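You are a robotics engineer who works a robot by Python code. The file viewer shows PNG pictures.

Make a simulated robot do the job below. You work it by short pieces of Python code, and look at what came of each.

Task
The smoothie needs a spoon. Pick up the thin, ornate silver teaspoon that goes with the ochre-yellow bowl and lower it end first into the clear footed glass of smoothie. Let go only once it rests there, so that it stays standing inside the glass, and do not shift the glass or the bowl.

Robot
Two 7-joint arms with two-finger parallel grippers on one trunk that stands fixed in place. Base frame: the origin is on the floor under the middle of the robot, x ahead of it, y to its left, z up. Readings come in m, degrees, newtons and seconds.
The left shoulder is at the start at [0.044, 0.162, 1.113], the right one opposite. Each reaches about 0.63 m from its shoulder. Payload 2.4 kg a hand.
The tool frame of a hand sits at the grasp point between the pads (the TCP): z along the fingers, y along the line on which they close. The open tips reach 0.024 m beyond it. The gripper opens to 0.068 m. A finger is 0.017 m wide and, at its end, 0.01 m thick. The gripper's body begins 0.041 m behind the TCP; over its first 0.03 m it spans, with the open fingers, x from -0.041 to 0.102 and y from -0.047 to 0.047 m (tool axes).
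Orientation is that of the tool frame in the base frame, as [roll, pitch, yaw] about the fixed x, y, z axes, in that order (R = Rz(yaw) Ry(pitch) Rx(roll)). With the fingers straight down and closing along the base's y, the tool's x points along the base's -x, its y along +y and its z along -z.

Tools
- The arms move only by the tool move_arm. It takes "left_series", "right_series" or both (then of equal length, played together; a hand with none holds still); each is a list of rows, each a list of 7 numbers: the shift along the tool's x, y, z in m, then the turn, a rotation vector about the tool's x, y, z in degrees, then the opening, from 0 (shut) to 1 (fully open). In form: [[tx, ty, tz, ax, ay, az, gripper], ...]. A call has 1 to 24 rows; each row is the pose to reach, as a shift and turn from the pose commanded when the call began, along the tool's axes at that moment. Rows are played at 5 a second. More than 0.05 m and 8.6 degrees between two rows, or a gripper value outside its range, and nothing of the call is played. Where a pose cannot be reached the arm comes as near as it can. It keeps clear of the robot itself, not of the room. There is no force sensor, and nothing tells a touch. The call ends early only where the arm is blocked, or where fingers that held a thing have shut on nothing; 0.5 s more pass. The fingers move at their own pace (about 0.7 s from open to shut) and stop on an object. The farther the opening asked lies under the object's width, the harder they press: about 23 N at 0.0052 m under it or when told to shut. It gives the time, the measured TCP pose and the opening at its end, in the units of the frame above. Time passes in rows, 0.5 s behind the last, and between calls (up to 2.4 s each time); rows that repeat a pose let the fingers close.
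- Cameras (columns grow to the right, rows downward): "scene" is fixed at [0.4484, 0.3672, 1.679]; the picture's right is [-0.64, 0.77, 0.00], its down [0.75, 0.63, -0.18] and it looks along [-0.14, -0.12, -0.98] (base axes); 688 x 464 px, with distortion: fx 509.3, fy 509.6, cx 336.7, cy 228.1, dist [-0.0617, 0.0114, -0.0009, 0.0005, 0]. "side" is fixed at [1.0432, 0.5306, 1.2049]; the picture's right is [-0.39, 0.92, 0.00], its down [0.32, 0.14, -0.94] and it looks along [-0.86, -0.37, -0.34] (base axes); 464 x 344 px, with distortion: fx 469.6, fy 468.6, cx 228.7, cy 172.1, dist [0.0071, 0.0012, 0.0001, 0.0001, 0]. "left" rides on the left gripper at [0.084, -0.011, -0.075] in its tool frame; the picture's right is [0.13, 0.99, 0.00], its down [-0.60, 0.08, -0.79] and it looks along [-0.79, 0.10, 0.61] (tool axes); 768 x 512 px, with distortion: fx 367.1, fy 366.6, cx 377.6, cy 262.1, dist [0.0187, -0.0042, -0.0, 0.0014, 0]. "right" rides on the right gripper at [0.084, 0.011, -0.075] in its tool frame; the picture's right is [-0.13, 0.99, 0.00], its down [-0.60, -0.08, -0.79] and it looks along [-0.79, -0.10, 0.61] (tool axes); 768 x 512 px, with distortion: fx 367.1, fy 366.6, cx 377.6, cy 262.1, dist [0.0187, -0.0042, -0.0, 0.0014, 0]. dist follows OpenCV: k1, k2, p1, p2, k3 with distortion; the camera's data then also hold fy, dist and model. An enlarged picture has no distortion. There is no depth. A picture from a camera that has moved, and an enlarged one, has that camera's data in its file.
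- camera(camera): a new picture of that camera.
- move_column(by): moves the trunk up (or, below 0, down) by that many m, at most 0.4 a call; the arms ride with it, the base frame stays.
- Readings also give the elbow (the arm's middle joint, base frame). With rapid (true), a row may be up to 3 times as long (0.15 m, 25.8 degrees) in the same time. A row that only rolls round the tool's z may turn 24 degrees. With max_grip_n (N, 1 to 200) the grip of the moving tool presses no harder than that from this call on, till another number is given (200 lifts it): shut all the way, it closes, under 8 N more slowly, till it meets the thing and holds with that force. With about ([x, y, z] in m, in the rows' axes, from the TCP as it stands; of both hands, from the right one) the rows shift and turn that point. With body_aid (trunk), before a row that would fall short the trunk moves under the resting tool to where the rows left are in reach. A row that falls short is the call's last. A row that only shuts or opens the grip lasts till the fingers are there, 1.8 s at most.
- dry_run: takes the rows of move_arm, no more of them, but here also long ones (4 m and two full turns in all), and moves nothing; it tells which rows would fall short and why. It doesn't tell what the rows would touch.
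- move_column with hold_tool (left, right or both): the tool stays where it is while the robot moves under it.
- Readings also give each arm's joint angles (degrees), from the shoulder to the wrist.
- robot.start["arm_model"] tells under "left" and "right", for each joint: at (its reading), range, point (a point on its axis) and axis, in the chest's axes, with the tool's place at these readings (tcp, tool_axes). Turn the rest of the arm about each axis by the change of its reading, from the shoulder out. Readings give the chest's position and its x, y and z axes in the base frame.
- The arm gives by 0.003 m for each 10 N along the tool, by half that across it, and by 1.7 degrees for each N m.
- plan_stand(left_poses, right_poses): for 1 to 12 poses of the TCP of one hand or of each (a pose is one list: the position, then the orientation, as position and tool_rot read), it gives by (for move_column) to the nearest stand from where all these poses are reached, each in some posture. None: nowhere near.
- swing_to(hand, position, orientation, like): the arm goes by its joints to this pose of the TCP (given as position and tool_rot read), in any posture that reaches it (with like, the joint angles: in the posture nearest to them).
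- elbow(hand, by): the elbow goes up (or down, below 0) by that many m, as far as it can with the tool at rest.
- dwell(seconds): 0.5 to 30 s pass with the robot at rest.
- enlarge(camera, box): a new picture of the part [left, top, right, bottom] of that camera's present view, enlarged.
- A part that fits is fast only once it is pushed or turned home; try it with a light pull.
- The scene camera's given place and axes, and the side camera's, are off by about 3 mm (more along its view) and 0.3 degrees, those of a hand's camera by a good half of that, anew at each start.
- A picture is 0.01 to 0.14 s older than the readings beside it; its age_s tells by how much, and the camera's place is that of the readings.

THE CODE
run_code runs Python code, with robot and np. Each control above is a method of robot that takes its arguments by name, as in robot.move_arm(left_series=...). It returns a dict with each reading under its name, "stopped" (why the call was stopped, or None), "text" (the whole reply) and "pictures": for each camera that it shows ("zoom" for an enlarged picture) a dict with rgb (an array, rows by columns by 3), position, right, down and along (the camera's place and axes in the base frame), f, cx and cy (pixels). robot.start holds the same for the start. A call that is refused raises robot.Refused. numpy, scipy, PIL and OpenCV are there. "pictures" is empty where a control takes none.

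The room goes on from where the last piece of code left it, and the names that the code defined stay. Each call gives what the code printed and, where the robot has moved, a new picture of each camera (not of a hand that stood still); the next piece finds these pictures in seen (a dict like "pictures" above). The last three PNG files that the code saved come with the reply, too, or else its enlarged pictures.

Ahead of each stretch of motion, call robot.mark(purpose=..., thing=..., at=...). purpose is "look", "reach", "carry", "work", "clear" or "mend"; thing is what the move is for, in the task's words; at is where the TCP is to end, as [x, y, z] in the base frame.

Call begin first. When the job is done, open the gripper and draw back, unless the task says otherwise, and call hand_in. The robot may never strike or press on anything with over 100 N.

Request:
begin()

```text
The code runs in /workdir/runs/start0.
time_s: 0.0
left_position: [0.2745, 0.2949, 1.014]
left_tool_rot: [180.0, -0.2, -179.9]
left_opening: 0.068
left_joint angles: [43.7, 78.9, -14.7, 122.3, 95.2, -114.7, 38.5]
left_elbow: [0.0937, 0.3949, 1.0851]
right_position: [0.3774, 0.0072, 1.1129]
right_tool_rot: [-180.0, 0.0, -180.0]
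right_opening: 0.0681
right_joint angles: [111.2, 8.0, -71.2, 71.6, -81.2, 114.2, -112.1]
right_elbow: [0.2735, -0.1711, 1.1843]
trunk travel left (down, up): [-0.328, 0.522]
chest position: [0.0296, 0.0035, 1.1154]
chest axes: [[0.9947, 0.0002, -0.1028], [-0.0004, 1.0, -0.002], [0.1028, 0.0021, 0.9947]]
at 0 s; pictures: scene, right, left, side
```

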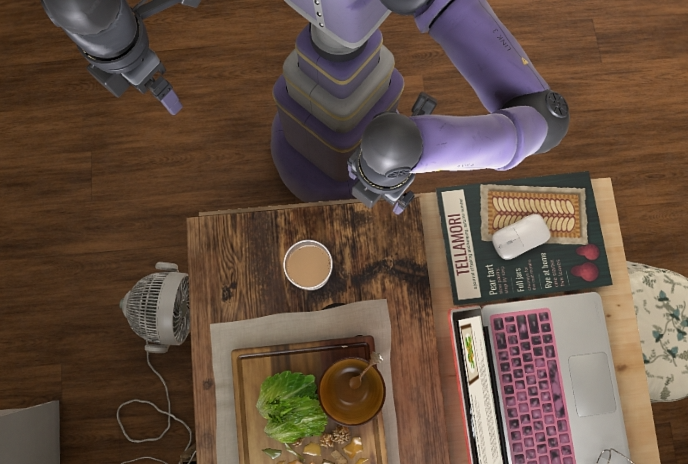

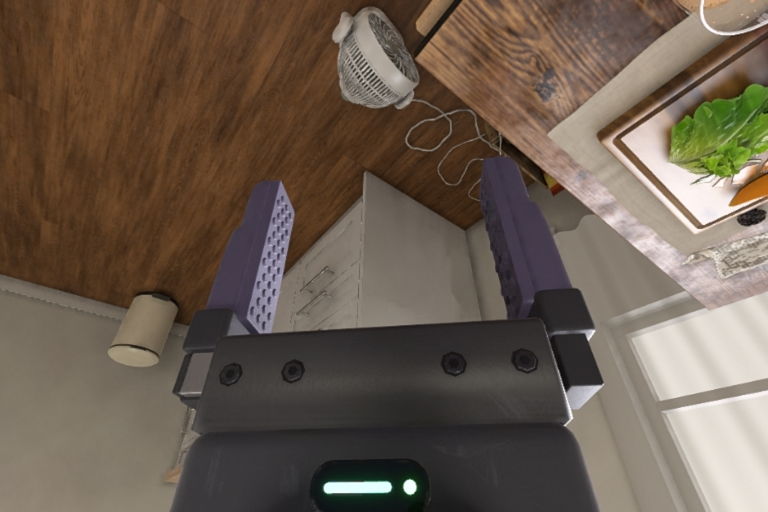

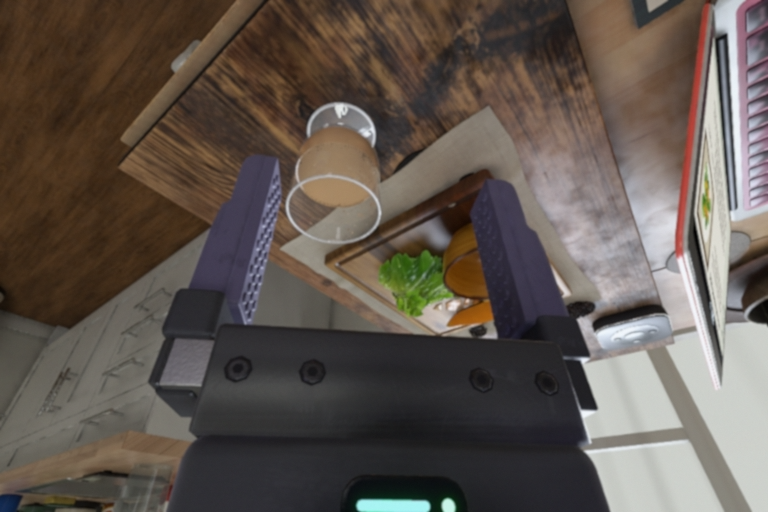

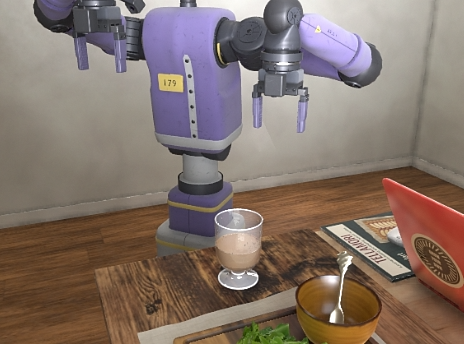

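```python
from PIL import Image
import json
st=robot.start
print({k:v for k,v in st.items() if k not in('pictures','text')})
for k,p in st['pictures'].items(): print(k,{a:b for a,b in p.items() if a!='rgb'})
Z={}
def zoom(cam,box,name):
    r=robot.enlarge(camera=cam,box=box)
    p=r['pictures']['zoom']; Z[name]=p
    Image.fromarray(p['rgb']).save(name+'.png')
    print(name,p['rgb'].shape,{a:b for a,b in p.items() if a!='rgb'})
    return p
zoom('scene',[305,335,405,435],'sc_spoon')
zoom('side',[285,240,389,344],'si_spoon')
zoom('side',[190,200,290,300],'si_glass')
```

```text
{'stopped': None, 'time_s': 0.0, 'left_position': [0.2745, 0.2949, 1.014], 'left_tool_rot': [180.0, -0.2, -179.9], 'left_opening': 0.068, 'left_joint angles': [43.7, 78.9, -14.7, 122.3, 95.2, -114.7, 38.5], 'left_elbow': [0.0937, 0.3949, 1.0851], 'right_position': [0.3774, 0.0072, 1.1129], 'right_tool_rot': [-180.0, 0.0, -180.0], 'right_opening': 0.0681, 'right_joint angles': [111.2, 8.0, -71.2, 71.6, -81.2, 114.2, -112.1], 'right_elbow': [0.2735, -0.1711, 1.1843], 'trunk travel left (down, up)': [-0.328, 0.522], 'chest position': [0.0296, 0.0035, 1.1154], 'chest axes': [[0.9947, 0.0002, -0.1028], [-0.0004, 1.0, -0.002], [0.1028, 0.0021, 0.9947]], 'arm_model': {'left': {'at': [43.67, 78.89, -14.74, 122.29, 95.18, -114.66, 38.49], 'range': [[-66.0, 170.0], [-23.0, 147.0], [-147.0, 147.0], [2.0, 144.0], [-164.0, 164.0], [-115.0, 115.0], [-172.0, 172.0]], 'point': [[0.0148, 0.0988, 0.0002], [0.0148, 0.16, 0.0003], [0.0244, 0.2304, -0.0095], [0.0695, 0.3934, -0.0196], [0.1315, 0.3745, 0.0188], [0.2312, 0.2894, 0.0921], [0.237, 0.2896, 0.0374]], 'axis': [[0.0002, -1.0, -0.002], [0.7201, -0.0013, 0.6939], [-0.1335, -0.9816, 0.1368], [0.4753, -0.1846, -0.8603], [-0.6638, 0.5666, -0.4883], [-0.6181, -0.7831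, -0.0684], [-0.1058, -0.0034, 0.9944]], 'slides': [False, False, False, False, False, False, False], 'tcp': [0.2488, 0.29, -0.073], 'tool_axes': [[-0.9944, -0.0007, -0.1058], [-0.001, 1.0, 0.0033], [0.1058, 0.0034, -0.9944]]}, 'right': {'at': [111.16, 8.04, -71.23, 71.56, -81.24, 114.19, -112.09], 'range': [[-66.0, 170.0], [-23.0, 147.0], [-147.0, 147.0], [2.0, 144.0], [-164.0, 164.0], [-115.0, 115.0], [-172.0, 172.0]], 'point': [[0.0148, -0.1034, -0.0003], [0.0148, -0.1645, -0.0004], [0.081, -0.1746, 0.0256], [0.2355, -0.1736, 0.0952], [0.2793, -0.1252, 0.1328], [0.3239, 0.0016, 0.1998], [0.3297, 0.0018, 0.1452]], 'axis': [[0.0002, -1.0, -0.002], [0.3653, 0.002, -0.9309], [0.9218, -0.1404, 0.3614], [-0.3877, -0.3205, 0.8643], [0.2968, 0.8443, 0.4462], [-0.9216, 0.3756, -0.0978], [0.1066, 0.0027, -0.9943]], 'slides': [False, False, False, False, False, False, False], 'tcp': [0.3416, 0.002, 0.0348], 'tool_axes': [[-0.9943, -0.0004, -0.1066], [-0.0007, 1.0, 0.0026], [0.1066, 0.0027, -0.9943]]}}}
scene {'position': array([0.4484, 0.3672, 1.679 ]), 'right': array([-0.6433,  0.7656,  0.    ]), 'down': array([ 0.7527,  0.6325, -0.1826]), 'along': array([-0.1398, -0.1175, -0.9832]), 'f': 509.3, 'cx': 336.7, 'cy': 228.1, 'fy': 509.6, 'dist': array([-0.0617,  0.0114, -0.0009,  0.0005,  0.    ]), 'model': 'radial', 'age_s': 0.081}
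right {'position': array([0.2946, 0.0181, 1.1877]), 'right': array([ 0.1271,  0.9919, -0.0019]), 'down': array([ 0.6052, -0.0761,  0.7924]), 'along': array([ 0.7858, -0.1019, -0.61  ]), 'f': 367.1, 'cx': 377.6, 'cy': 262.1, 'fy': 366.6, 'dist': array([ 0.0187, -0.0042, -0.    ,  0.0014,  0.    ]), 'model': 'radial', 'age_s': 0.096}
left {'position': array([0.1912, 0.283 , 1.0901]), 'right': array([-0.1312,  0.9914, -0.0014]), 'down': array([0.6053, 0.0813, 0.7918]), 'along': array([ 0.785 ,  0.103 , -0.6108]), 'f': 367.1, 'cx': 377.6, 'cy': 262.1, 'fy': 366.6, 'dist': array([ 0.0187, -0.0042, -0.    ,  0.0014,  0.    ]), 'model': 'radial', 'age_s': 0.078}
side {'position': array([1.0432, 0.5306, 1.2049]), 'right': array([-0.3938,  0.9192,  0.    ]), 'down': array([ 0.3168,  0.1357, -0.9387]), 'along': array([-0.8629, -0.3697, -0.3446]), 'f': 469.6, 'cx': 228.7, 'cy': 172.1, 'fy': 468.6, 'dist': array([0.0071, 0.0012, 0.0001, 0.0001, 0.    ]), 'model': 'radial', 'age_s': 0.09}
sc_spoon (459, 688, 3) {'position': array([0.4484, 0.3672, 1.679 ]), 'right': array([-0.6433,  0.7656,  0.    ]), 'down': array([ 0.7527,  0.6325, -0.1826]), 'along': array([-0.1398, -0.1175, -0.9832]), 'f': 2286.2, 'cx': 260.9, 'cy': -481.2, 'age_s': 0.081}
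si_spoon (348, 464, 3) {'position': array([1.0432, 0.5306, 1.2049]), 'right': array([-0.3938,  0.9192,  0.    ]), 'down': array([ 0.3168,  0.1357, -0.9387]), 'along': array([-0.8629, -0.3697, -0.3446]), 'f': 1569.8, 'cx': -129.7, 'cy': -227.3, 'age_s': 0.09}
si_glass (348, 464, 3) {'position': array([1.0432, 0.5306, 1.2049]), 'right': array([-0.3938,  0.9192,  0.    ]), 'down': array([ 0.3168,  0.1357, -0.9387]), 'along': array([-0.8629, -0.3697, -0.3446]), 'f': 1633.0, 'cx': 192.6, 'cy': -97.4, 'age_s': 0.09}
at 0 s; pictures: sc_spoon.png, si_spoon.png, si_glass.png
```

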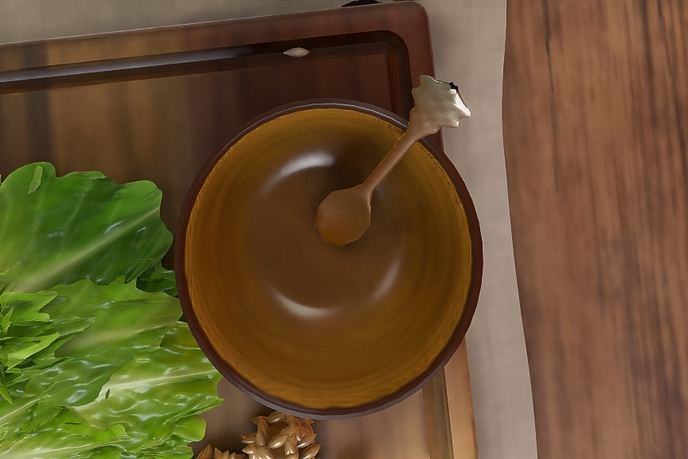

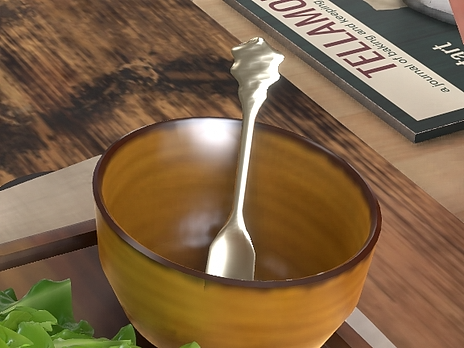

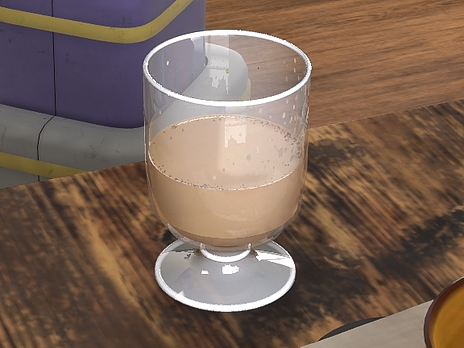

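```python
zoom('scene',[275,232,341,298],'sc_glass')
zoom('scene',[345,345,393,393],'sc_spoon2')
zoom('side',[315,245,365,325],'si_spoon2')
```

```text
sc_glass (459, 688, 3) {'position': array([0.4484, 0.3672, 1.679 ]), 'right': array([-0.6433,  0.7656,  0.    ]), 'down': array([ 0.7527,  0.6325, -0.1826]), 'along': array([-0.1398, -0.1175, -0.9832]), 'f': 3530.7, 'cx': 543.3, 'cy': -27.0, 'age_s': 0.081}
sc_spoon2 (459, 688, 3) {'position': array([0.4484, 0.3672, 1.679 ]), 'right': array([-0.6433,  0.7656,  0.    ]), 'down': array([ 0.7527,  0.6325, -0.1826]), 'along': array([-0.1398, -0.1175, -0.9832]), 'f': 4778.3, 'cx': 38.8, 'cy': -1100.6, 'age_s': 0.081}
si_spoon2 (348, 464, 3) {'position': array([1.0432, 0.5306, 1.2049]), 'right': array([-0.3938,  0.9192,  0.    ]), 'down': array([ 0.3168,  0.1357, -0.9387]), 'along': array([-0.8629, -0.3697, -0.3446]), 'f': 2040.9, 'cx': -251.3, 'cy': -317.3, 'age_s': 0.09}
at 0 s; pictures: sc_glass.png, sc_spoon2.png, si_spoon2.png
```

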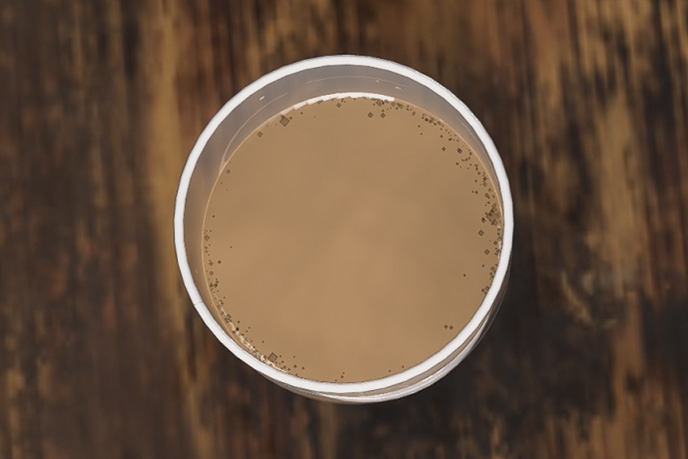

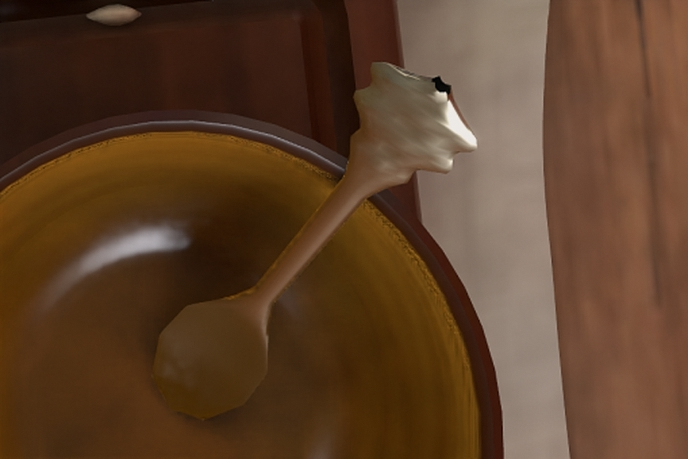

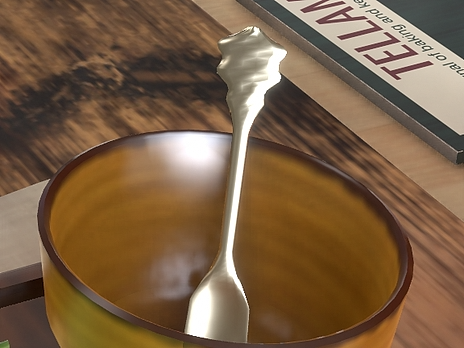

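```python
zoom('left',[260,90,420,250],'l_glass')
zoom('left',[400,180,600,340],'l_bowl')
zoom('side',[325,245,365,285],'si_spoon3')
```

```text
l_glass (512, 768, 3) {'position': array([0.1912, 0.283 , 1.0901]), 'right': array([-0.1312,  0.9914, -0.0014]), 'down': array([0.6053, 0.0813, 0.7918]), 'along': array([ 0.785 ,  0.103 , -0.6108]), 'f': 1177.6, 'cx': 504.5, 'cy': 550.7, 'age_s': 0.078}
l_bowl (512, 768, 3) {'position': array([0.1912, 0.283 , 1.0901]), 'right': array([-0.1312,  0.9914, -0.0014]), 'down': array([0.6053, 0.0813, 0.7918]), 'along': array([ 0.785 ,  0.103 , -0.6108]), 'f': 1174.6, 'cx': -4.6, 'cy': 262.7, 'age_s': 0.078}
si_spoon3 (348, 464, 3) {'position': array([1.0432, 0.5306, 1.2049]), 'right': array([-0.3938,  0.9192,  0.    ]), 'down': array([ 0.3168,  0.1357, -0.9387]), 'along': array([-0.8629, -0.3697, -0.3446]), 'f': 4077.6, 'cx': -777.1, 'cy': -633.9, 'age_s': 0.09}
at 0 s; pictures: l_glass.png, l_bowl.png, si_spoon3.png
```

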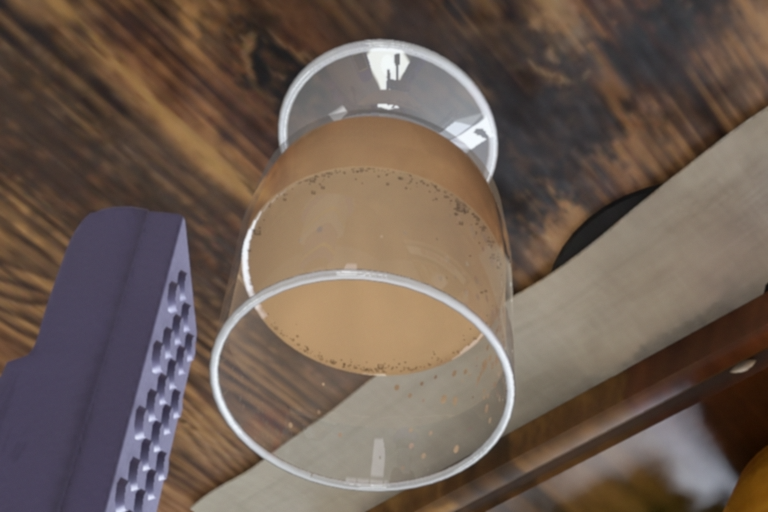

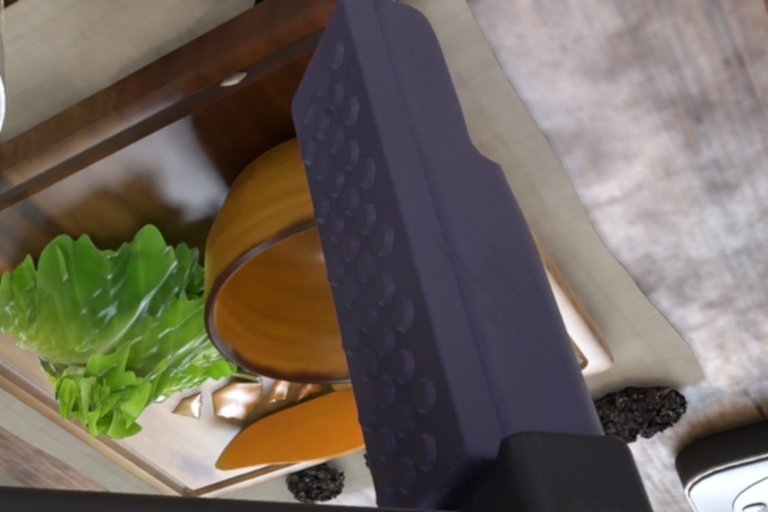

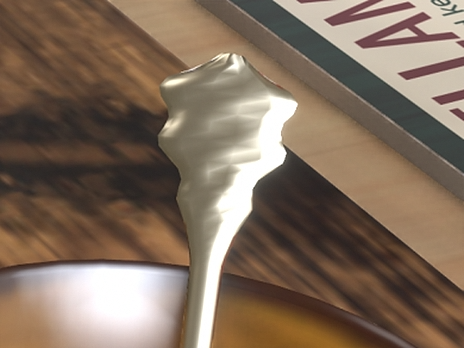

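```python
from scipy.optimize import least_squares
from scipy.spatial.transform import Rotation as Rot
np.set_printoptions(precision=4,suppress=True)
def ray(p,uv):
    d=p['along']+p['right']*(uv[0]-p['cx'])/p['f']+p['down']*(uv[1]-p['cy'])/p.get('fy',p['f'])
    return np.array(p['position']),d/np.linalg.norm(d)
def proj(p,X):
    d=np.atleast_2d(X)-p['position']; z=d@p['along']
    return np.stack([p['cx']+p['f']*(d@p['right'])/z,p['cy']+p.get('fy',p['f'])*(d@p['down'])/z],1)
def tri(*obs):
    A=np.zeros((3,3));b=np.zeros(3);rs=[]
    for n,uv in obs:
        o,d=ray(Z[n],uv);M=np.eye(3)-np.outer(d,d);A+=M;b+=M@o;rs.append((o,M))
    X=np.linalg.solve(A,b)
    return X,[round(float(np.linalg.norm(M@(X-o))),4) for o,M in rs]
pts={'top':[('sc_spoon2',(443,82)),('si_spoon3',(230,55))],
'cornerL':[('sc_spoon2',(374,64)),('si_spoon3',(162,84))],
'cornerR':[('sc_spoon2',(477,147)),('si_spoon3',(297,103))],
'c2L':[('sc_spoon2',(355,95)),('si_spoon3',(158,138))],
'c2R':[('sc_spoon2',(449,171)),('si_spoon3',(285,157))],
'c3L':[('sc_spoon2',(351,138)),('si_spoon3',(177,198))],
'c3R':[('sc_spoon2',(408,181)),('si_spoon3',(251,209))],
'neck':[('sc_spoon2',(263,294)),('si_spoon2',(225,262))],
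'shL':[('sc_spoon2',(188,305)),('si_spoon2',(191,297))],
'shR':[('sc_spoon2',(267,372)),('si_spoon2',(249,308))],
}
P={}
for k,o in pts.items():
    P[k],e=tri(*o);print(k,P[k],e)
def circfit(obs,x0):
    def res(x):
        r=[]
        for n,uvs in obs.items():
            for uv in uvs:
                o,d=ray(Z[n],uv);X=o+d*(x[2]-o[2])/d[2]
                r.append(np.hypot(*(X[:2]-x[:2]))-x[3])
        return r
    s=least_squares(res,x0);return s.x,np.abs(s.fun).max()
rim={'sc_glass':[(174,228),(345,55),(513,225),(345,392),(225,104),(464,105),(225,345)],
'si_glass':[(143,68),(311,68),(226,30),(226,106)],
'l_glass':[(210,370),(515,390),(350,270),(375,491)]}
print('rim',circfit(rim,[.4,.26,.85,.04]))
for k in rim:
    print(k,circfit({a:b for a,b in rim.items() if a!=k},[.4,.26,.85,.04]))
foot={'si_glass':[(155,270),(296,270),(226,311)],'l_glass':[(279,135),(380,39),(497,145)]}
print('foot',circfit(foot,[.4,.26,.75,.04]))
liq={'si_glass':[(148,152),(304,155),(226,190),(226,116)],'l_glass':[(243,262),(370,166),(375,376)],'sc_glass':[(203,245),(350,94)]}
print('liq',circfit(liq,[.4,.26,.8,.04]))
bowl={'sc_spoon':[(175,258),(483,258),(330,99),(330,419)],'si_spoon':[(93,185),(381,220),(210,117),(260,287)]}
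print('bowl',circfit(bowl,[.5,.45,.8,.06]))
```

```text
top [0.4419 0.45   0.871 ] [0.0012, 0.0012]
cornerL [0.447  0.4401 0.866 ] [0.0014, 0.0014]
cornerR [0.4464 0.4615 0.8671] [0.0015, 0.0015]
c2L [0.4529 0.4413 0.8595] [0.0013, 0.0013]
c2R [0.4523 0.4612 0.8603] [0.0015, 0.0015]
c3L [0.4588 0.4459 0.8527] [0.0014, 0.0014]
c3R [0.4581 0.4576 0.8531] [0.0013, 0.0013]
neck [0.4896 0.4546 0.8135] [0.0014, 0.0014]
shL [0.5    0.4466 0.8051] [0.0015, 0.0015]
shR [0.4997 0.4644 0.8061] [0.0015, 0.0015]
rim (array([0.4081, 0.2745, 0.8731, 0.0391]), np.float64(0.0014931550570729465))
sc_glass (array([0.4085, 0.2755, 0.8732, 0.0392]), np.float64(0.0009134358241006946))
si_glass (array([0.4078, 0.274 , 0.8742, 0.0388]), np.float64(0.001259520926440244))
l_glass (array([0.4075, 0.2741, 0.8726, 0.0392]), np.float64(0.0015738524440748192))
foot (array([0.4082, 0.2752, 0.7633, 0.0342]), np.float64(0.0008163236411381156))
liq (array([0.4086, 0.2752, 0.8287, 0.0368]), np.float64(0.001537681080169745))
bowl (array([0.5157, 0.4565, 0.8422, 0.0542]), np.float64(0.001313206866866326))
at 0 s; pictures: none, as the robot has not moved
```

```python
zoom('scene',[400,280,584,464],'sc_lap')
zoom('side',[340,160,464,320],'si_lap')
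zoom('left',[600,0,768,400],'l_lap')
```

```text
sc_lap (459, 688, 3) {'position': array([0.4484, 0.3672, 1.679 ]), 'right': array([-0.6433,  0.7656,  0.    ]), 'down': array([ 0.7527,  0.6325, -0.1826]), 'along': array([-0.1398, -0.1175, -0.9832]), 'f': 1225.4, 'cx': -38.1, 'cy': -125.2, 'age_s': 0.081}
si_lap (348, 464, 3) {'position': array([1.0432, 0.5306, 1.2049]), 'right': array([-0.3938,  0.9192,  0.    ]), 'down': array([ 0.3168,  0.1357, -0.9387]), 'along': array([-0.8629, -0.3697, -0.3446]), 'f': 1020.5, 'cx': -51.1, 'cy': 26.2, 'age_s': 0.09}
l_lap (512, 768, 3) {'position': array([0.1912, 0.283 , 1.0901]), 'right': array([-0.1312,  0.9914, -0.0014]), 'down': array([0.6053, 0.0813, 0.7918]), 'along': array([ 0.785 ,  0.103 , -0.6108]), 'f': 475.4, 'cx': 259.9, 'cy': 334.9, 'age_s': 0.078}
at 0 s; pictures: sc_lap.png, si_lap.png, l_lap.png
```

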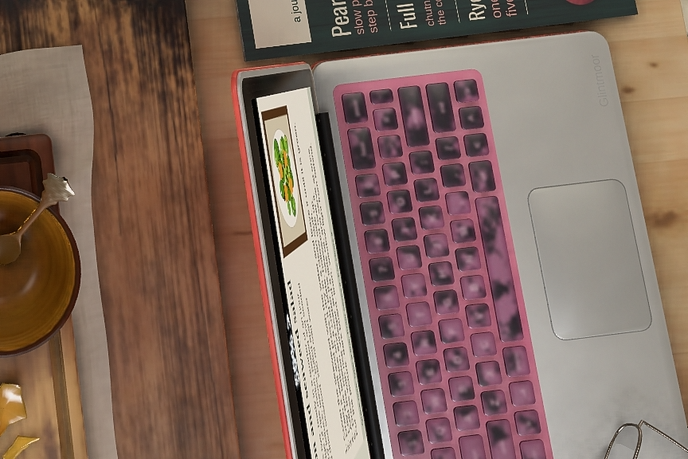

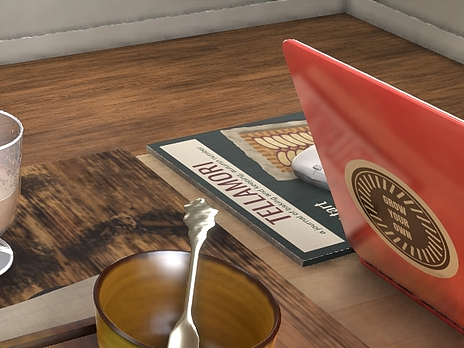

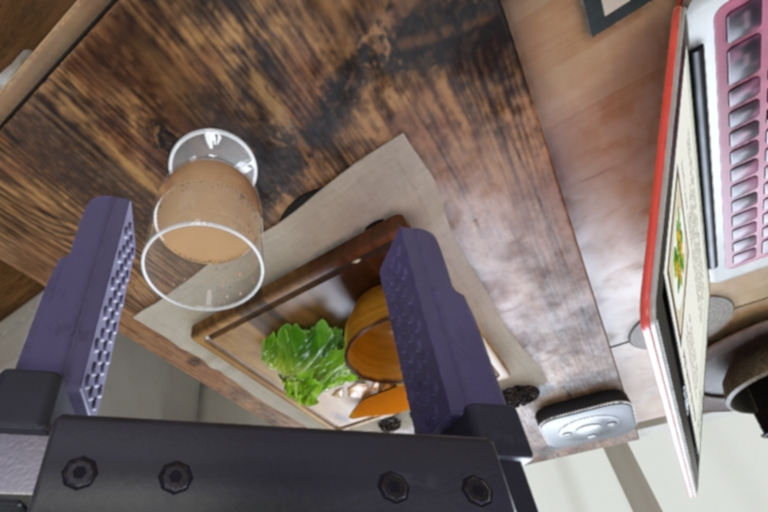

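```python
print('lid top corner',tri(('sc_lap',(234,73)),('si_lap',(284,41)),('l_lap',(643,325))))
print('lid hinge corner',tri(('sc_lap',(305,65)),('si_lap',(360,258)),('l_lap',(680,8))))
print('cloth corner',tri(('sc_lap',(82,45)),('l_lap',(403,133))))
print('mag corner',tri(('sc_lap',(245,58)),('si_lap',(303,262)),('l_lap',(592,36))))
G=np.array([0.4082,0.275,0.873])
# glass profile from the side view
def onaxis(n,uv):
    o,d=ray(Z[n],uv); h=G[:2]-o[:2]; h/=np.linalg.norm(h)
    t=((G[:2]-o[:2])@h)/(d[:2]@h); return o+t*d
p=zoom('side',[210,235,268,293],'si_glass2')
from PIL import ImageDraw
im=Image.fromarray(p['rgb']).resize((1392,1044),Image.LANCZOS);im.save('a0.png');dr=ImageDraw.Draw(im)
th=np.linspace(0,2*np.pi,60)
for z,r in[(0.785,.012),(0.79,.022),(0.80,.032),(0.81,.036)]:
    uv=proj(p,np.stack([G[0]+r*np.cos(th),G[1]+.0008+r*np.sin(th),z+0*th],1))*3
    for u in uv: dr.ellipse([u[0]-1.5,u[1]-1.5,u[0]+1.5,u[1]+1.5],fill='blue')
    dr.text(tuple(uv[18]),str(z),fill='red')
im.save('a1.png')
cc=(P['cornerL']+P['cornerR']+P['c2L']+P['c2R'])/4
ax=(P['shL']+P['shR'])/2-cc;ax/=np.linalg.norm(ax)
w=P['cornerR']-P['cornerL']+P['c2R']-P['c2L']+P['shR']-P['shL'];w/=np.linalg.norm(w)
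print(cc,ax,w,ax@w,np.degrees(np.arccos(-ax[2])),np.degrees(np.arctan2(ax[1],ax[0])))
o,d=ray(Z['sc_spoon2'],(175,408))
for z in(.78,.785,.79,.795):
    X=o+d*(z-o[2])/d[2];print(X,np.linalg.norm(X-P['top']))
```

```text
lid top corner (array([0.3353, 0.4808, 0.9503]), [0.0035, 0.0033, 0.0029])
lid hinge corner (array([0.2639, 0.5524, 0.7487]), [0.0062, 0.0042, 0.0029])
cloth corner (array([0.3591, 0.4087, 0.7647]), [0.0004, 0.0004])
mag corner (array([0.287 , 0.5123, 0.7469]), [0.0032, 0.0025, 0.0011])
si_glass2 (348, 464, 3) {'position': array([1.0432, 0.5306, 1.2049]), 'right': array([-0.3938,  0.9192,  0.    ]), 'down': array([ 0.3168,  0.1357, -0.9387]), 'along': array([-0.8629, -0.3697, -0.3446]), 'f': 2816.7, 'cx': 170.2, 'cy': -378.2, 'age_s': 0.09}
[0.4496 0.451  0.8632] [ 0.656   0.0582 -0.7525] [-0.0237  0.9985  0.05  ] 0.004913615847798393 41.19408219083083 5.067905966037415
[0.5171 0.457  0.78  ] 0.11817863010351948
[0.5167 0.4565 0.785 ] 0.11409474568339595
[0.5163 0.456  0.79  ] 0.11009007416416837
[0.5159 0.4555 0.795 ] 0.10617357921763954
at 0 s; pictures: si_glass2.png, a0.png, a1.png
```

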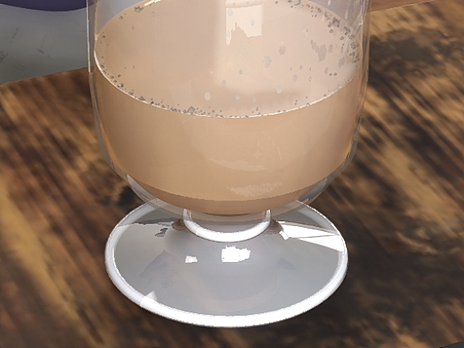

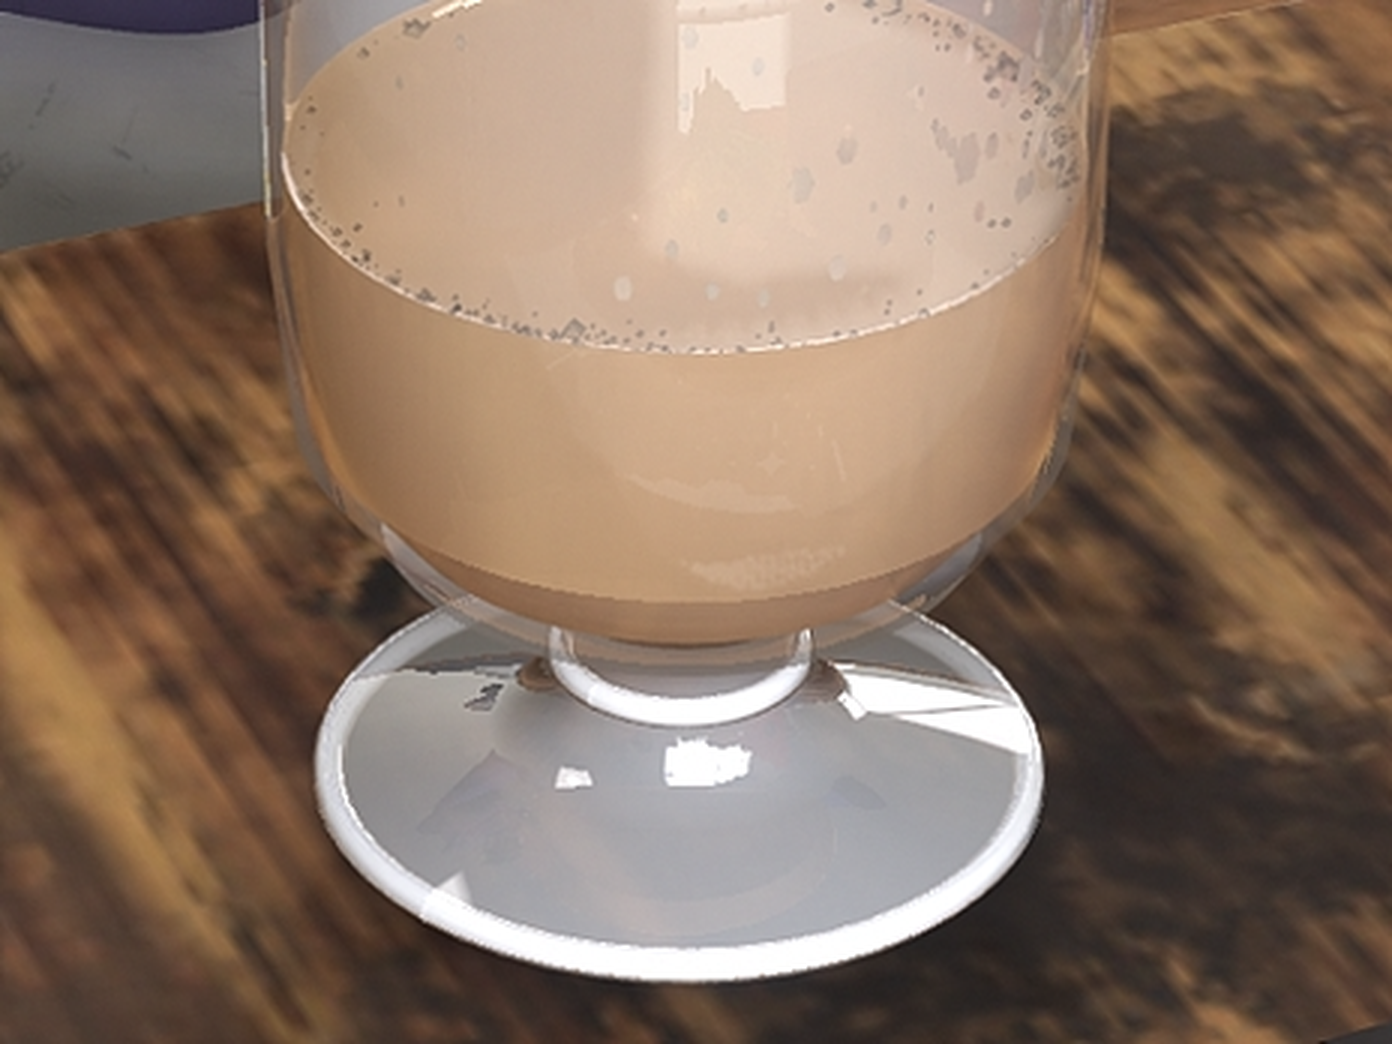

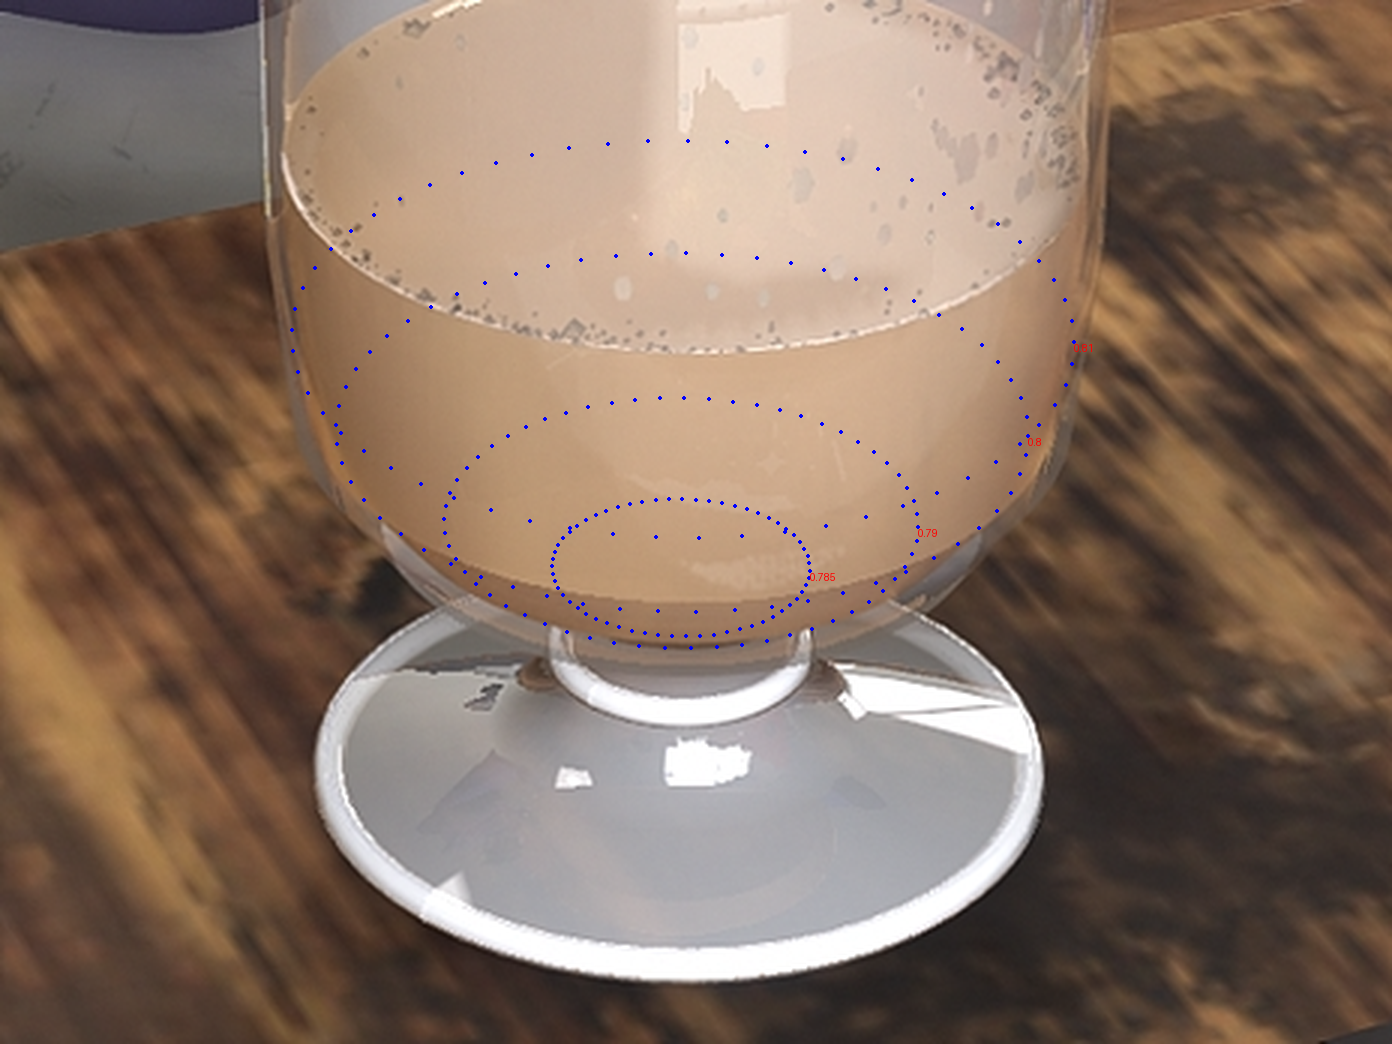

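```python
zoom('side',[220,0,360,140],'si_hand')
zoom('scene',[30,0,210,130],'sc_rhand')
zoom('scene',[330,90,470,230],'sc_lhand')
def eul(R): return Rot.from_matrix(R).as_euler('xyz',degrees=True)
def mat(e): return Rot.from_euler('xyz',e,degrees=True).as_matrix()
w=w-ax*(ax@w);w/=np.linalg.norm(w)
def graspR(p):
    z=Rot.from_rotvec(w*np.radians(41.2-p)).apply(ax); y=-w; return np.stack([np.cross(y,z),y,z],1)
for p_ in(5,10,15,20,25):
    R=graspR(p_);T=cc-0.014*R[:,2]
    print(p_,R[:,2],R[:,0],T,eul(R),'lid in tool',R.T@(np.array([.335,.481,.95])-T))
    try: print(robot.plan_stand(left_poses=[list(map(float,[*T,*eul(R)]))])['text'])
    except Exception as e: print(e)
```

```text
si_hand (348, 464, 3) {'position': array([1.0432, 0.5306, 1.2049]), 'right': array([-0.3938,  0.9192,  0.    ]), 'down': array([ 0.3168,  0.1357, -0.9387]), 'along': array([-0.8629, -0.3697, -0.3446]), 'f': 1166.0, 'cx': 79.9, 'cy': 427.8, 'age_s': 0.09}
sc_rhand (459, 688, 3) {'position': array([0.4484, 0.3672, 1.679 ]), 'right': array([-0.6433,  0.7656,  0.    ]), 'down': array([ 0.7527,  0.6325, -0.1826]), 'along': array([-0.1398, -0.1175, -0.9832]), 'f': 1706.3, 'cx': 1088.9, 'cy': 788.7, 'age_s': 0.081}
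sc_lhand (459, 688, 3) {'position': array([0.4484, 0.3672, 1.679 ]), 'right': array([-0.6433,  0.7656,  0.    ]), 'down': array([ 0.7527,  0.6325, -0.1826]), 'along': array([-0.1398, -0.1175, -0.9832]), 'f': 1657.2, 'cx': 136.4, 'cy': 452.4, 'age_s': 0.081}
5 [ 0.0839  0.0558 -0.9949] [0.9961 0.0223 0.0853] [0.4485 0.4502 0.8772] [-176.9121   -4.8924    1.2835] lid in tool [-0.1061 -0.0377 -0.0803]
by: None
10 [ 0.1704  0.0575 -0.9837] [0.985  0.0174 0.1717] [0.4472 0.4502 0.877 ] [-176.8769   -9.8851    1.0104] lid in tool [-0.0975 -0.0377 -0.0892]
by: None
15 [ 0.2556  0.0588 -0.965 ] [0.9664 0.0123 0.2568] [0.4461 0.4502 0.8767] [-176.8165  -14.8775    0.7289] lid in tool [-0.0881 -0.0377 -0.0973]
by: None
20 [ 0.3389  0.0596 -0.9389] [0.9404 0.0071 0.3399] [0.4449 0.4502 0.8764] [-176.7284  -19.8696    0.4341] lid in tool [-0.0781 -0.0377 -0.1045]
by: -0.1
25 [ 0.4196  0.06   -0.9057] [0.9073 0.0019 0.4204] [0.4438 0.4502 0.8759] [-176.6087  -24.8612    0.12  ] lid in tool [-0.0675 -0.0377 -0.1109]
by: -0.1
at 0 s; pictures: scene, side, si_hand.png, sc_rhand.png, sc_lhand.png
```

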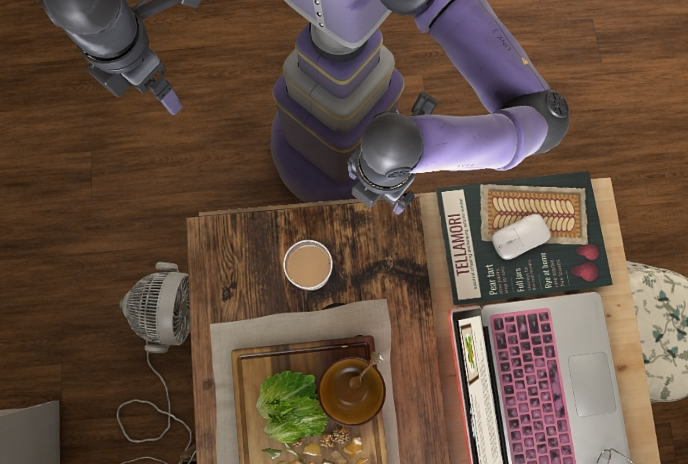

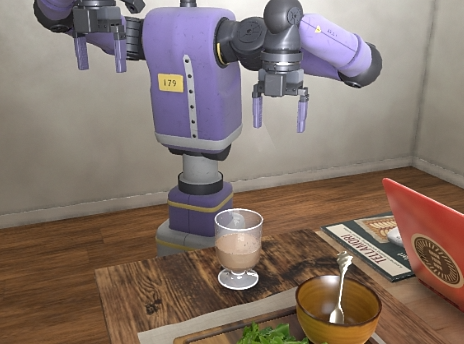

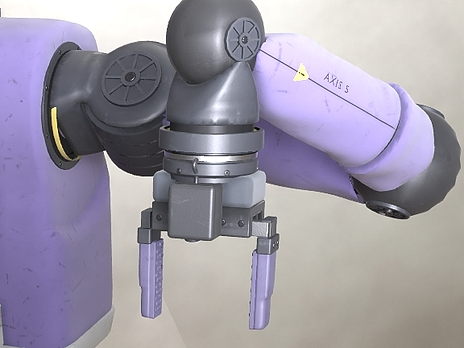

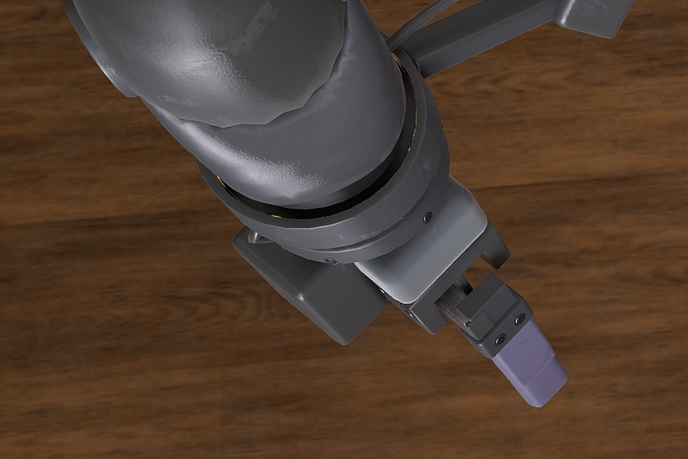

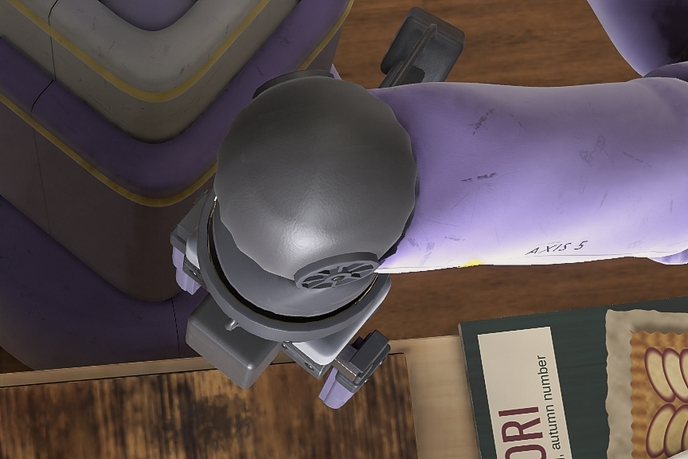

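```python
from scipy.spatial.transform import Slerp
last=robot.start
def cur(): return np.array(last['left_position']),mat(last['left_tool_rot'])
def rows_from(poses):
    p0,R0=cur()
    return [[*map(float,R0.T@(p-p0)),*map(float,Rot.from_matrix(R0.T@R).as_rotvec(degrees=True)),float(g)] for p,R,g in poses]
def ease(n,k=0.25):
    t=np.linspace(0,1,1001);v=np.minimum(1,np.minimum(t,1-t)/k);s=np.cumsum(v);s/=s[-1]
    return np.interp(np.arange(1,n+1)/n,t,s)
def bez(pts,s):
    pts=[np.array(p,float) for p in pts]
    while len(pts)>1: pts=[a*(1-s)+b*s for a,b in zip(pts,pts[1:])]
    return pts[0]
def slerp(Ra,Rb,s): return Ra@Rot.from_rotvec(Rot.from_matrix(Ra.T@Rb).as_rotvec()*s).as_matrix()
def flatR(ax,w,a):
    a=np.radians(a);z=np.cos(a)*ax+np.sin(a)*w;x=np.sin(a)*ax-np.cos(a)*w
    return np.stack([x,np.cross(z,x),z],1)
def box(x,y,z,n=5): return np.array([[a,b,c] for a in np.linspace(*x,n) for b in np.linspace(*y,n) for c in np.linspace(*z,n)])
def handpts(g):
    h=g*0.034
    cyl=np.array([[.039*np.cos(t),.039*np.sin(t),z] for t in np.linspace(0,6.28,24) for z in np.linspace(-.2,-.08,13)])
    return np.vstack([box((-.0085,.0085),(h,h+.012),(-.05,.024)),box((-.0085,.0085),(-h-.012,-h),(-.05,.024)),box((-.02,.02),(-.047,.047),(-.09,-.041)),box((-.043,0),(-.02,.02),(-.09,-.041)),box((.06,.105),(-.03,.01),(-.105,-.055)),cyl])
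LC=np.array([.335,.481,.950]);LH=np.array([.264,.552,.749])
lid=np.array([LC+(LH-LC)*u+np.array([.66,.75,0])*v for u in np.linspace(0,1,25) for v in np.linspace(0,.25,25)])
gl=np.array([[G[0]+.04*np.cos(t),G[1]+.04*np.sin(t),z] for t in th for z in (.873,.85,.83)])
bw=np.array([[.5157+.055*np.cos(t),.4565+.055*np.sin(t),z] for t in th for z in (.842,.83)])
sp=np.array([P[k] for k in P])
from scipy.spatial.distance import cdist
def clear(poses):
    for p,R,g in poses:
        H=handpts(g)@R.T+p
        print(p,[round(float(cdist(H,o).min()),3) for o in(lid,gl,bw,sp)])
Rg=flatR(ax,w,12);Tg=cc-0.014*Rg[:,2]
pre=Tg-0.045*(np.cos(np.radians(30))*ax+np.sin(np.radians(30))*w)
p0,R0=cur()
c1=pre-0.05*(np.cos(np.radians(40))*ax+np.sin(np.radians(40))*w)
poses=[(bez([p0,(p0+c1)/2+[0.01,-0.01,0],c1,pre],s),slerp(R0,Rg,s),1+(0.42-1)*min(1,s*1.3)) for s in ease(18)]
clear(poses+[((pre+Tg)/2,Rg,.42),(Tg,Rg,.42)])
rows=rows_from(poses);print(rows[-1],Tg,eul(Rg))
print(robot.dry_run(left_series=rows_from(poses+[(Tg,Rg,.42)]))['text'])
```

```text
[0.2762 0.2958 1.0129] [0.153, 0.143, 0.251, 0.225]
[0.2813 0.2986 1.0097] [0.149, 0.137, 0.245, 0.219]
[0.2895 0.3034 1.0045] [0.143, 0.127, 0.236, 0.21]
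[0.3006 0.3104 0.9971] [0.134, 0.114, 0.223, 0.197]
[0.314  0.3195 0.988 ] [0.124, 0.101, 0.207, 0.181]
[0.327  0.3293 0.9787] [0.115, 0.091, 0.191, 0.165]
[0.3393 0.3393 0.9695] [0.106, 0.081, 0.175, 0.149]
[0.3509 0.3495 0.9606] [0.092, 0.073, 0.159, 0.133]
[0.3618 0.3597 0.9518] [0.08, 0.067, 0.143, 0.118]
[0.372  0.3699 0.9433] [0.07, 0.065, 0.127, 0.103]
[0.3814 0.38   0.9351] [0.062, 0.067, 0.112, 0.087]
[0.3901 0.3898 0.9273] [0.057, 0.074, 0.097, 0.073]
[0.398  0.3993 0.9198] [0.05, 0.065, 0.084, 0.059]
[0.405  0.408  0.9129] [0.044, 0.052, 0.073, 0.046]
[0.41   0.4147 0.9077] [0.04, 0.045, 0.065, 0.037]
[0.4133 0.4191 0.9042] [0.039, 0.042, 0.06, 0.031]
[0.4152 0.4217 0.9022] [0.038, 0.04, 0.056, 0.028]
[0.4158 0.4226 0.9015] [0.038, 0.04, 0.055, 0.027]
[0.4282 0.4349 0.8874] [0.031, 0.026, 0.034, 0.014]
[0.4407 0.4473 0.8734] [0.033, 0.021, 0.015, 0.014]
[-0.14188443483275268, 0.1274295329211048, 0.11200829027095845, 20.6905375401431, -44.31102158793969, -89.74904024997012, 0.41999999999999993] [0.4407 0.4473 0.8734] [-137.8373   12.0608  -80.419 ]
every row is in reach
at 0 s; pictures: scene, side
```

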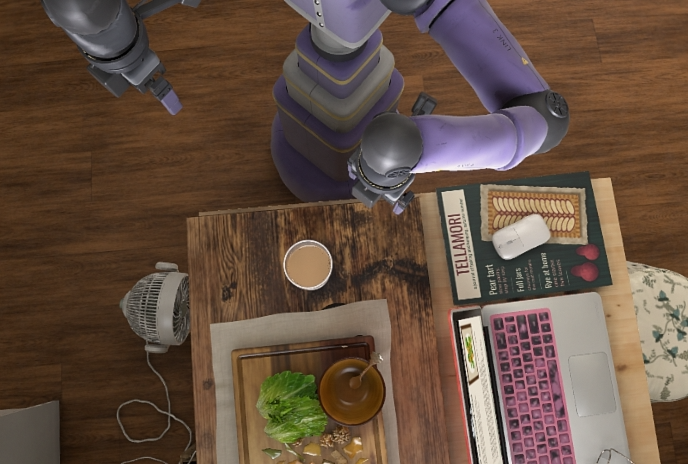

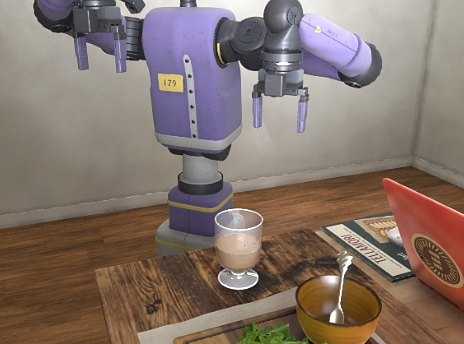

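```python
robot.mark(purpose='reach',thing='silver teaspoon',at=list(map(float,pre)))
last=robot.move_arm(left_series=rows);print(last['text'])
p=zoom('left',[300,0,480,180],'l_pre')
p2=zoom('side',[300,215,390,305],'si_pre')
print(proj(p,np.array([P[k] for k in P])))
```

```text
time_s: 4.7
left_position: [0.4145, 0.4194, 0.9019]
left_tool_rot: [-137.9, 12.3, -80.6]
left_opening: 0.028
left_joint angles: [19.5, 76.2, -21.6, 96.4, 45.3, -50.1, 118.8]
left_elbow: [0.0853, 0.3941, 1.0515]
right_position: [0.3773, 0.0069, 1.113]
right_tool_rot: [-179.9, -0.1, -179.9]
right_opening: 0.0681
right_joint angles: [111.3, 8.1, -71.2, 71.5, -81.1, 114.4, -112.1]
right_elbow: [0.2756, -0.1727, 1.184]
left joints allow a turn about the tool's z of: [300.0, -230.0]
trunk travel left (down, up): [-0.328, 0.522]
chest position: [0.0299, 0.0023, 1.1145]
chest axes: [[0.9946, -0.0003, -0.1034], [0.0, 1.0, -0.0024], [0.1034, 0.0024, 0.9946]]
l_pre (512, 768, 3) {'position': array([0.3889, 0.3188, 0.9465]), 'right': array([-0.728 , -0.1064, -0.6772]), 'down': array([-0.6611,  0.3706,  0.6525]), 'along': array([ 0.1815,  0.9227, -0.3401]), 'f': 1054.0, 'cx': 348.9, 'cy': 747.3, 'age_s': 0.101}
si_pre (348, 464, 3) {'position': array([1.0432, 0.5306, 1.2049]), 'right': array([-0.3938,  0.9192,  0.    ]), 'down': array([ 0.3168,  0.1357, -0.9387]), 'along': array([-0.8629, -0.3697, -0.3446]), 'f': 1813.5, 'cx': -216.9, 'cy': -166.0, 'age_s': 0.08}
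[[339.3877 506.2801]
 [344.2333 424.09  ]
 [328.7797 517.1539]
 [344.1329 380.2931]
 [330.6541 469.4277]
 [342.9906 354.8112]
 [337.3596 409.5929]
 [361.6272 171.8896]
 [356.2131  77.2166]
 [343.024  169.0543]]
at 5 s; pictures: scene, left, side, l_pre.png, si_pre.png
```

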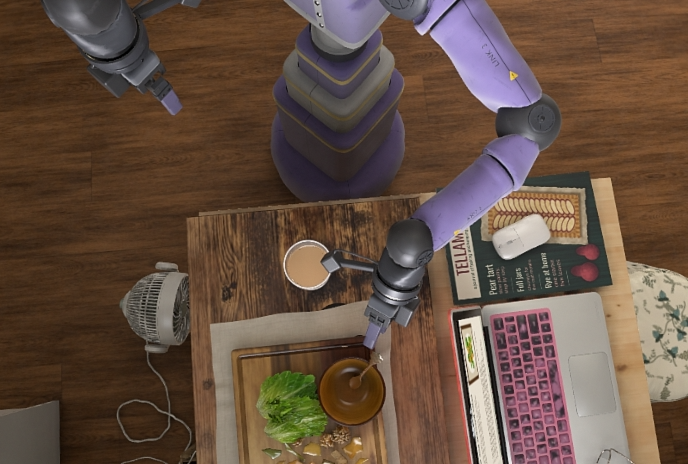

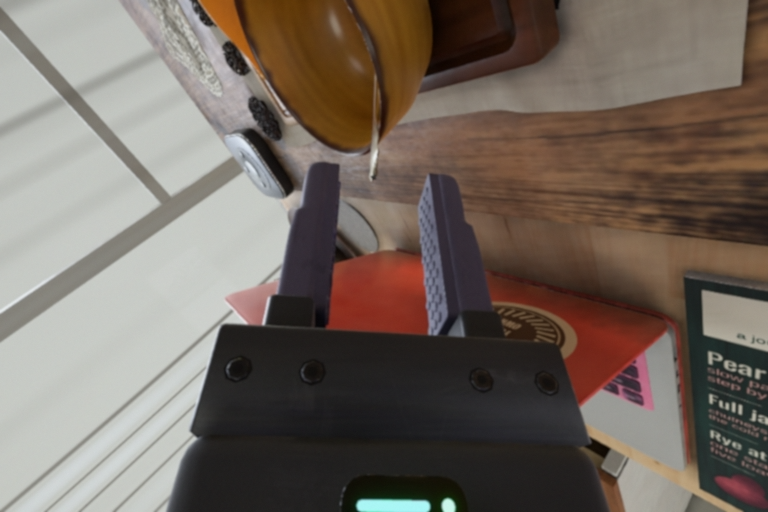

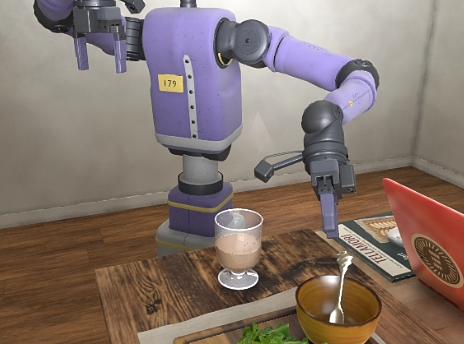

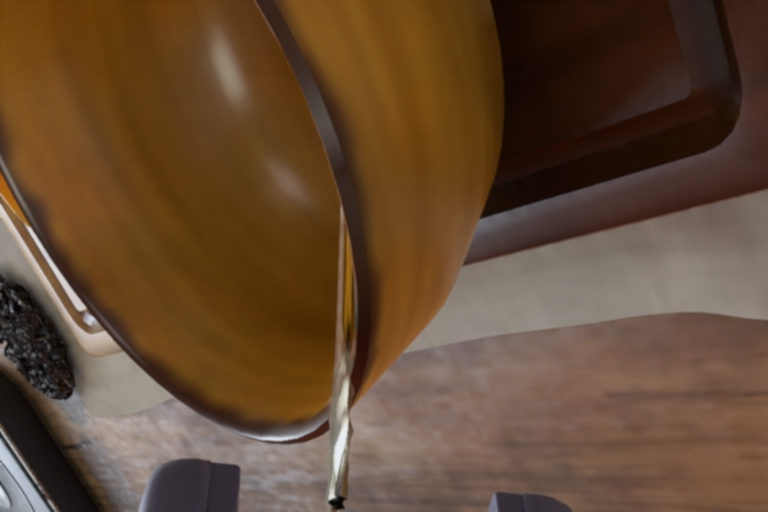

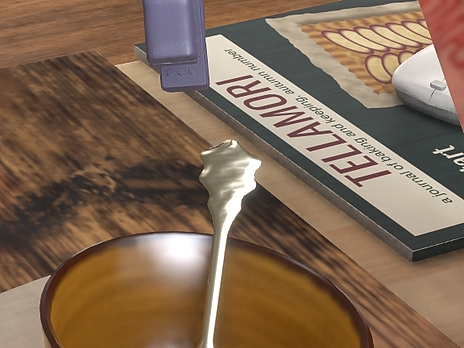

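```python
p3=zoom('scene',[350,315,405,370],'sc_pre')
p1=zoom('left',[320,100,450,220],'l_pre2')
p2=zoom('side',[315,220,365,280],'si_pre2')
def overlay(name,Xs,cols,scale=2):
    p=Z[name];im=Image.fromarray(p['rgb']);im=im.resize((im.width*scale,im.height*scale),Image.LANCZOS);dr=ImageDraw.Draw(im)
    for X,c in zip(Xs,cols):
        for u in proj(p,X)*scale: dr.ellipse([u[0]-2,u[1]-2,u[0]+2,u[1]+2],fill=c)
    im.save(name+'.png')
pc,Rc=cur()
tips=np.array([[a,b,.024] for a in(-.0085,0,.0085) for b in(-.014,.014)])@Rc.T+pc
for n in('sc_pre','l_pre2','si_pre2'): overlay(n,[tips,sp],['red','cyan'])
```

```text
sc_pre (459, 688, 3) {'position': array([0.4484, 0.3672, 1.679 ]), 'right': array([-0.6433,  0.7656,  0.    ]), 'down': array([ 0.7527,  0.6325, -0.1826]), 'along': array([-0.1398, -0.1175, -0.9832]), 'f': 4193.1, 'cx': 6.5, 'cy': -716.9, 'age_s': 0.071}
l_pre2 (512, 768, 3) {'position': array([0.3889, 0.3188, 0.9465]), 'right': array([-0.728 , -0.1064, -0.6772]), 'down': array([-0.6611,  0.3706,  0.6525]), 'along': array([ 0.1815,  0.9227, -0.3401]), 'f': 1571.0, 'cx': 352.6, 'cy': 692.0, 'age_s': 0.101}
si_pre2 (348, 464, 3) {'position': array([1.0432, 0.5306, 1.2049]), 'right': array([-0.3938,  0.9192,  0.    ]), 'down': array([ 0.3168,  0.1357, -0.9387]), 'along': array([-0.8629, -0.3697, -0.3446]), 'f': 2720.3, 'cx': -412.4, 'cy': -278.0, 'age_s': 0.08}
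at 5 s; pictures: sc_pre.png, l_pre2.png, si_pre2.png
```

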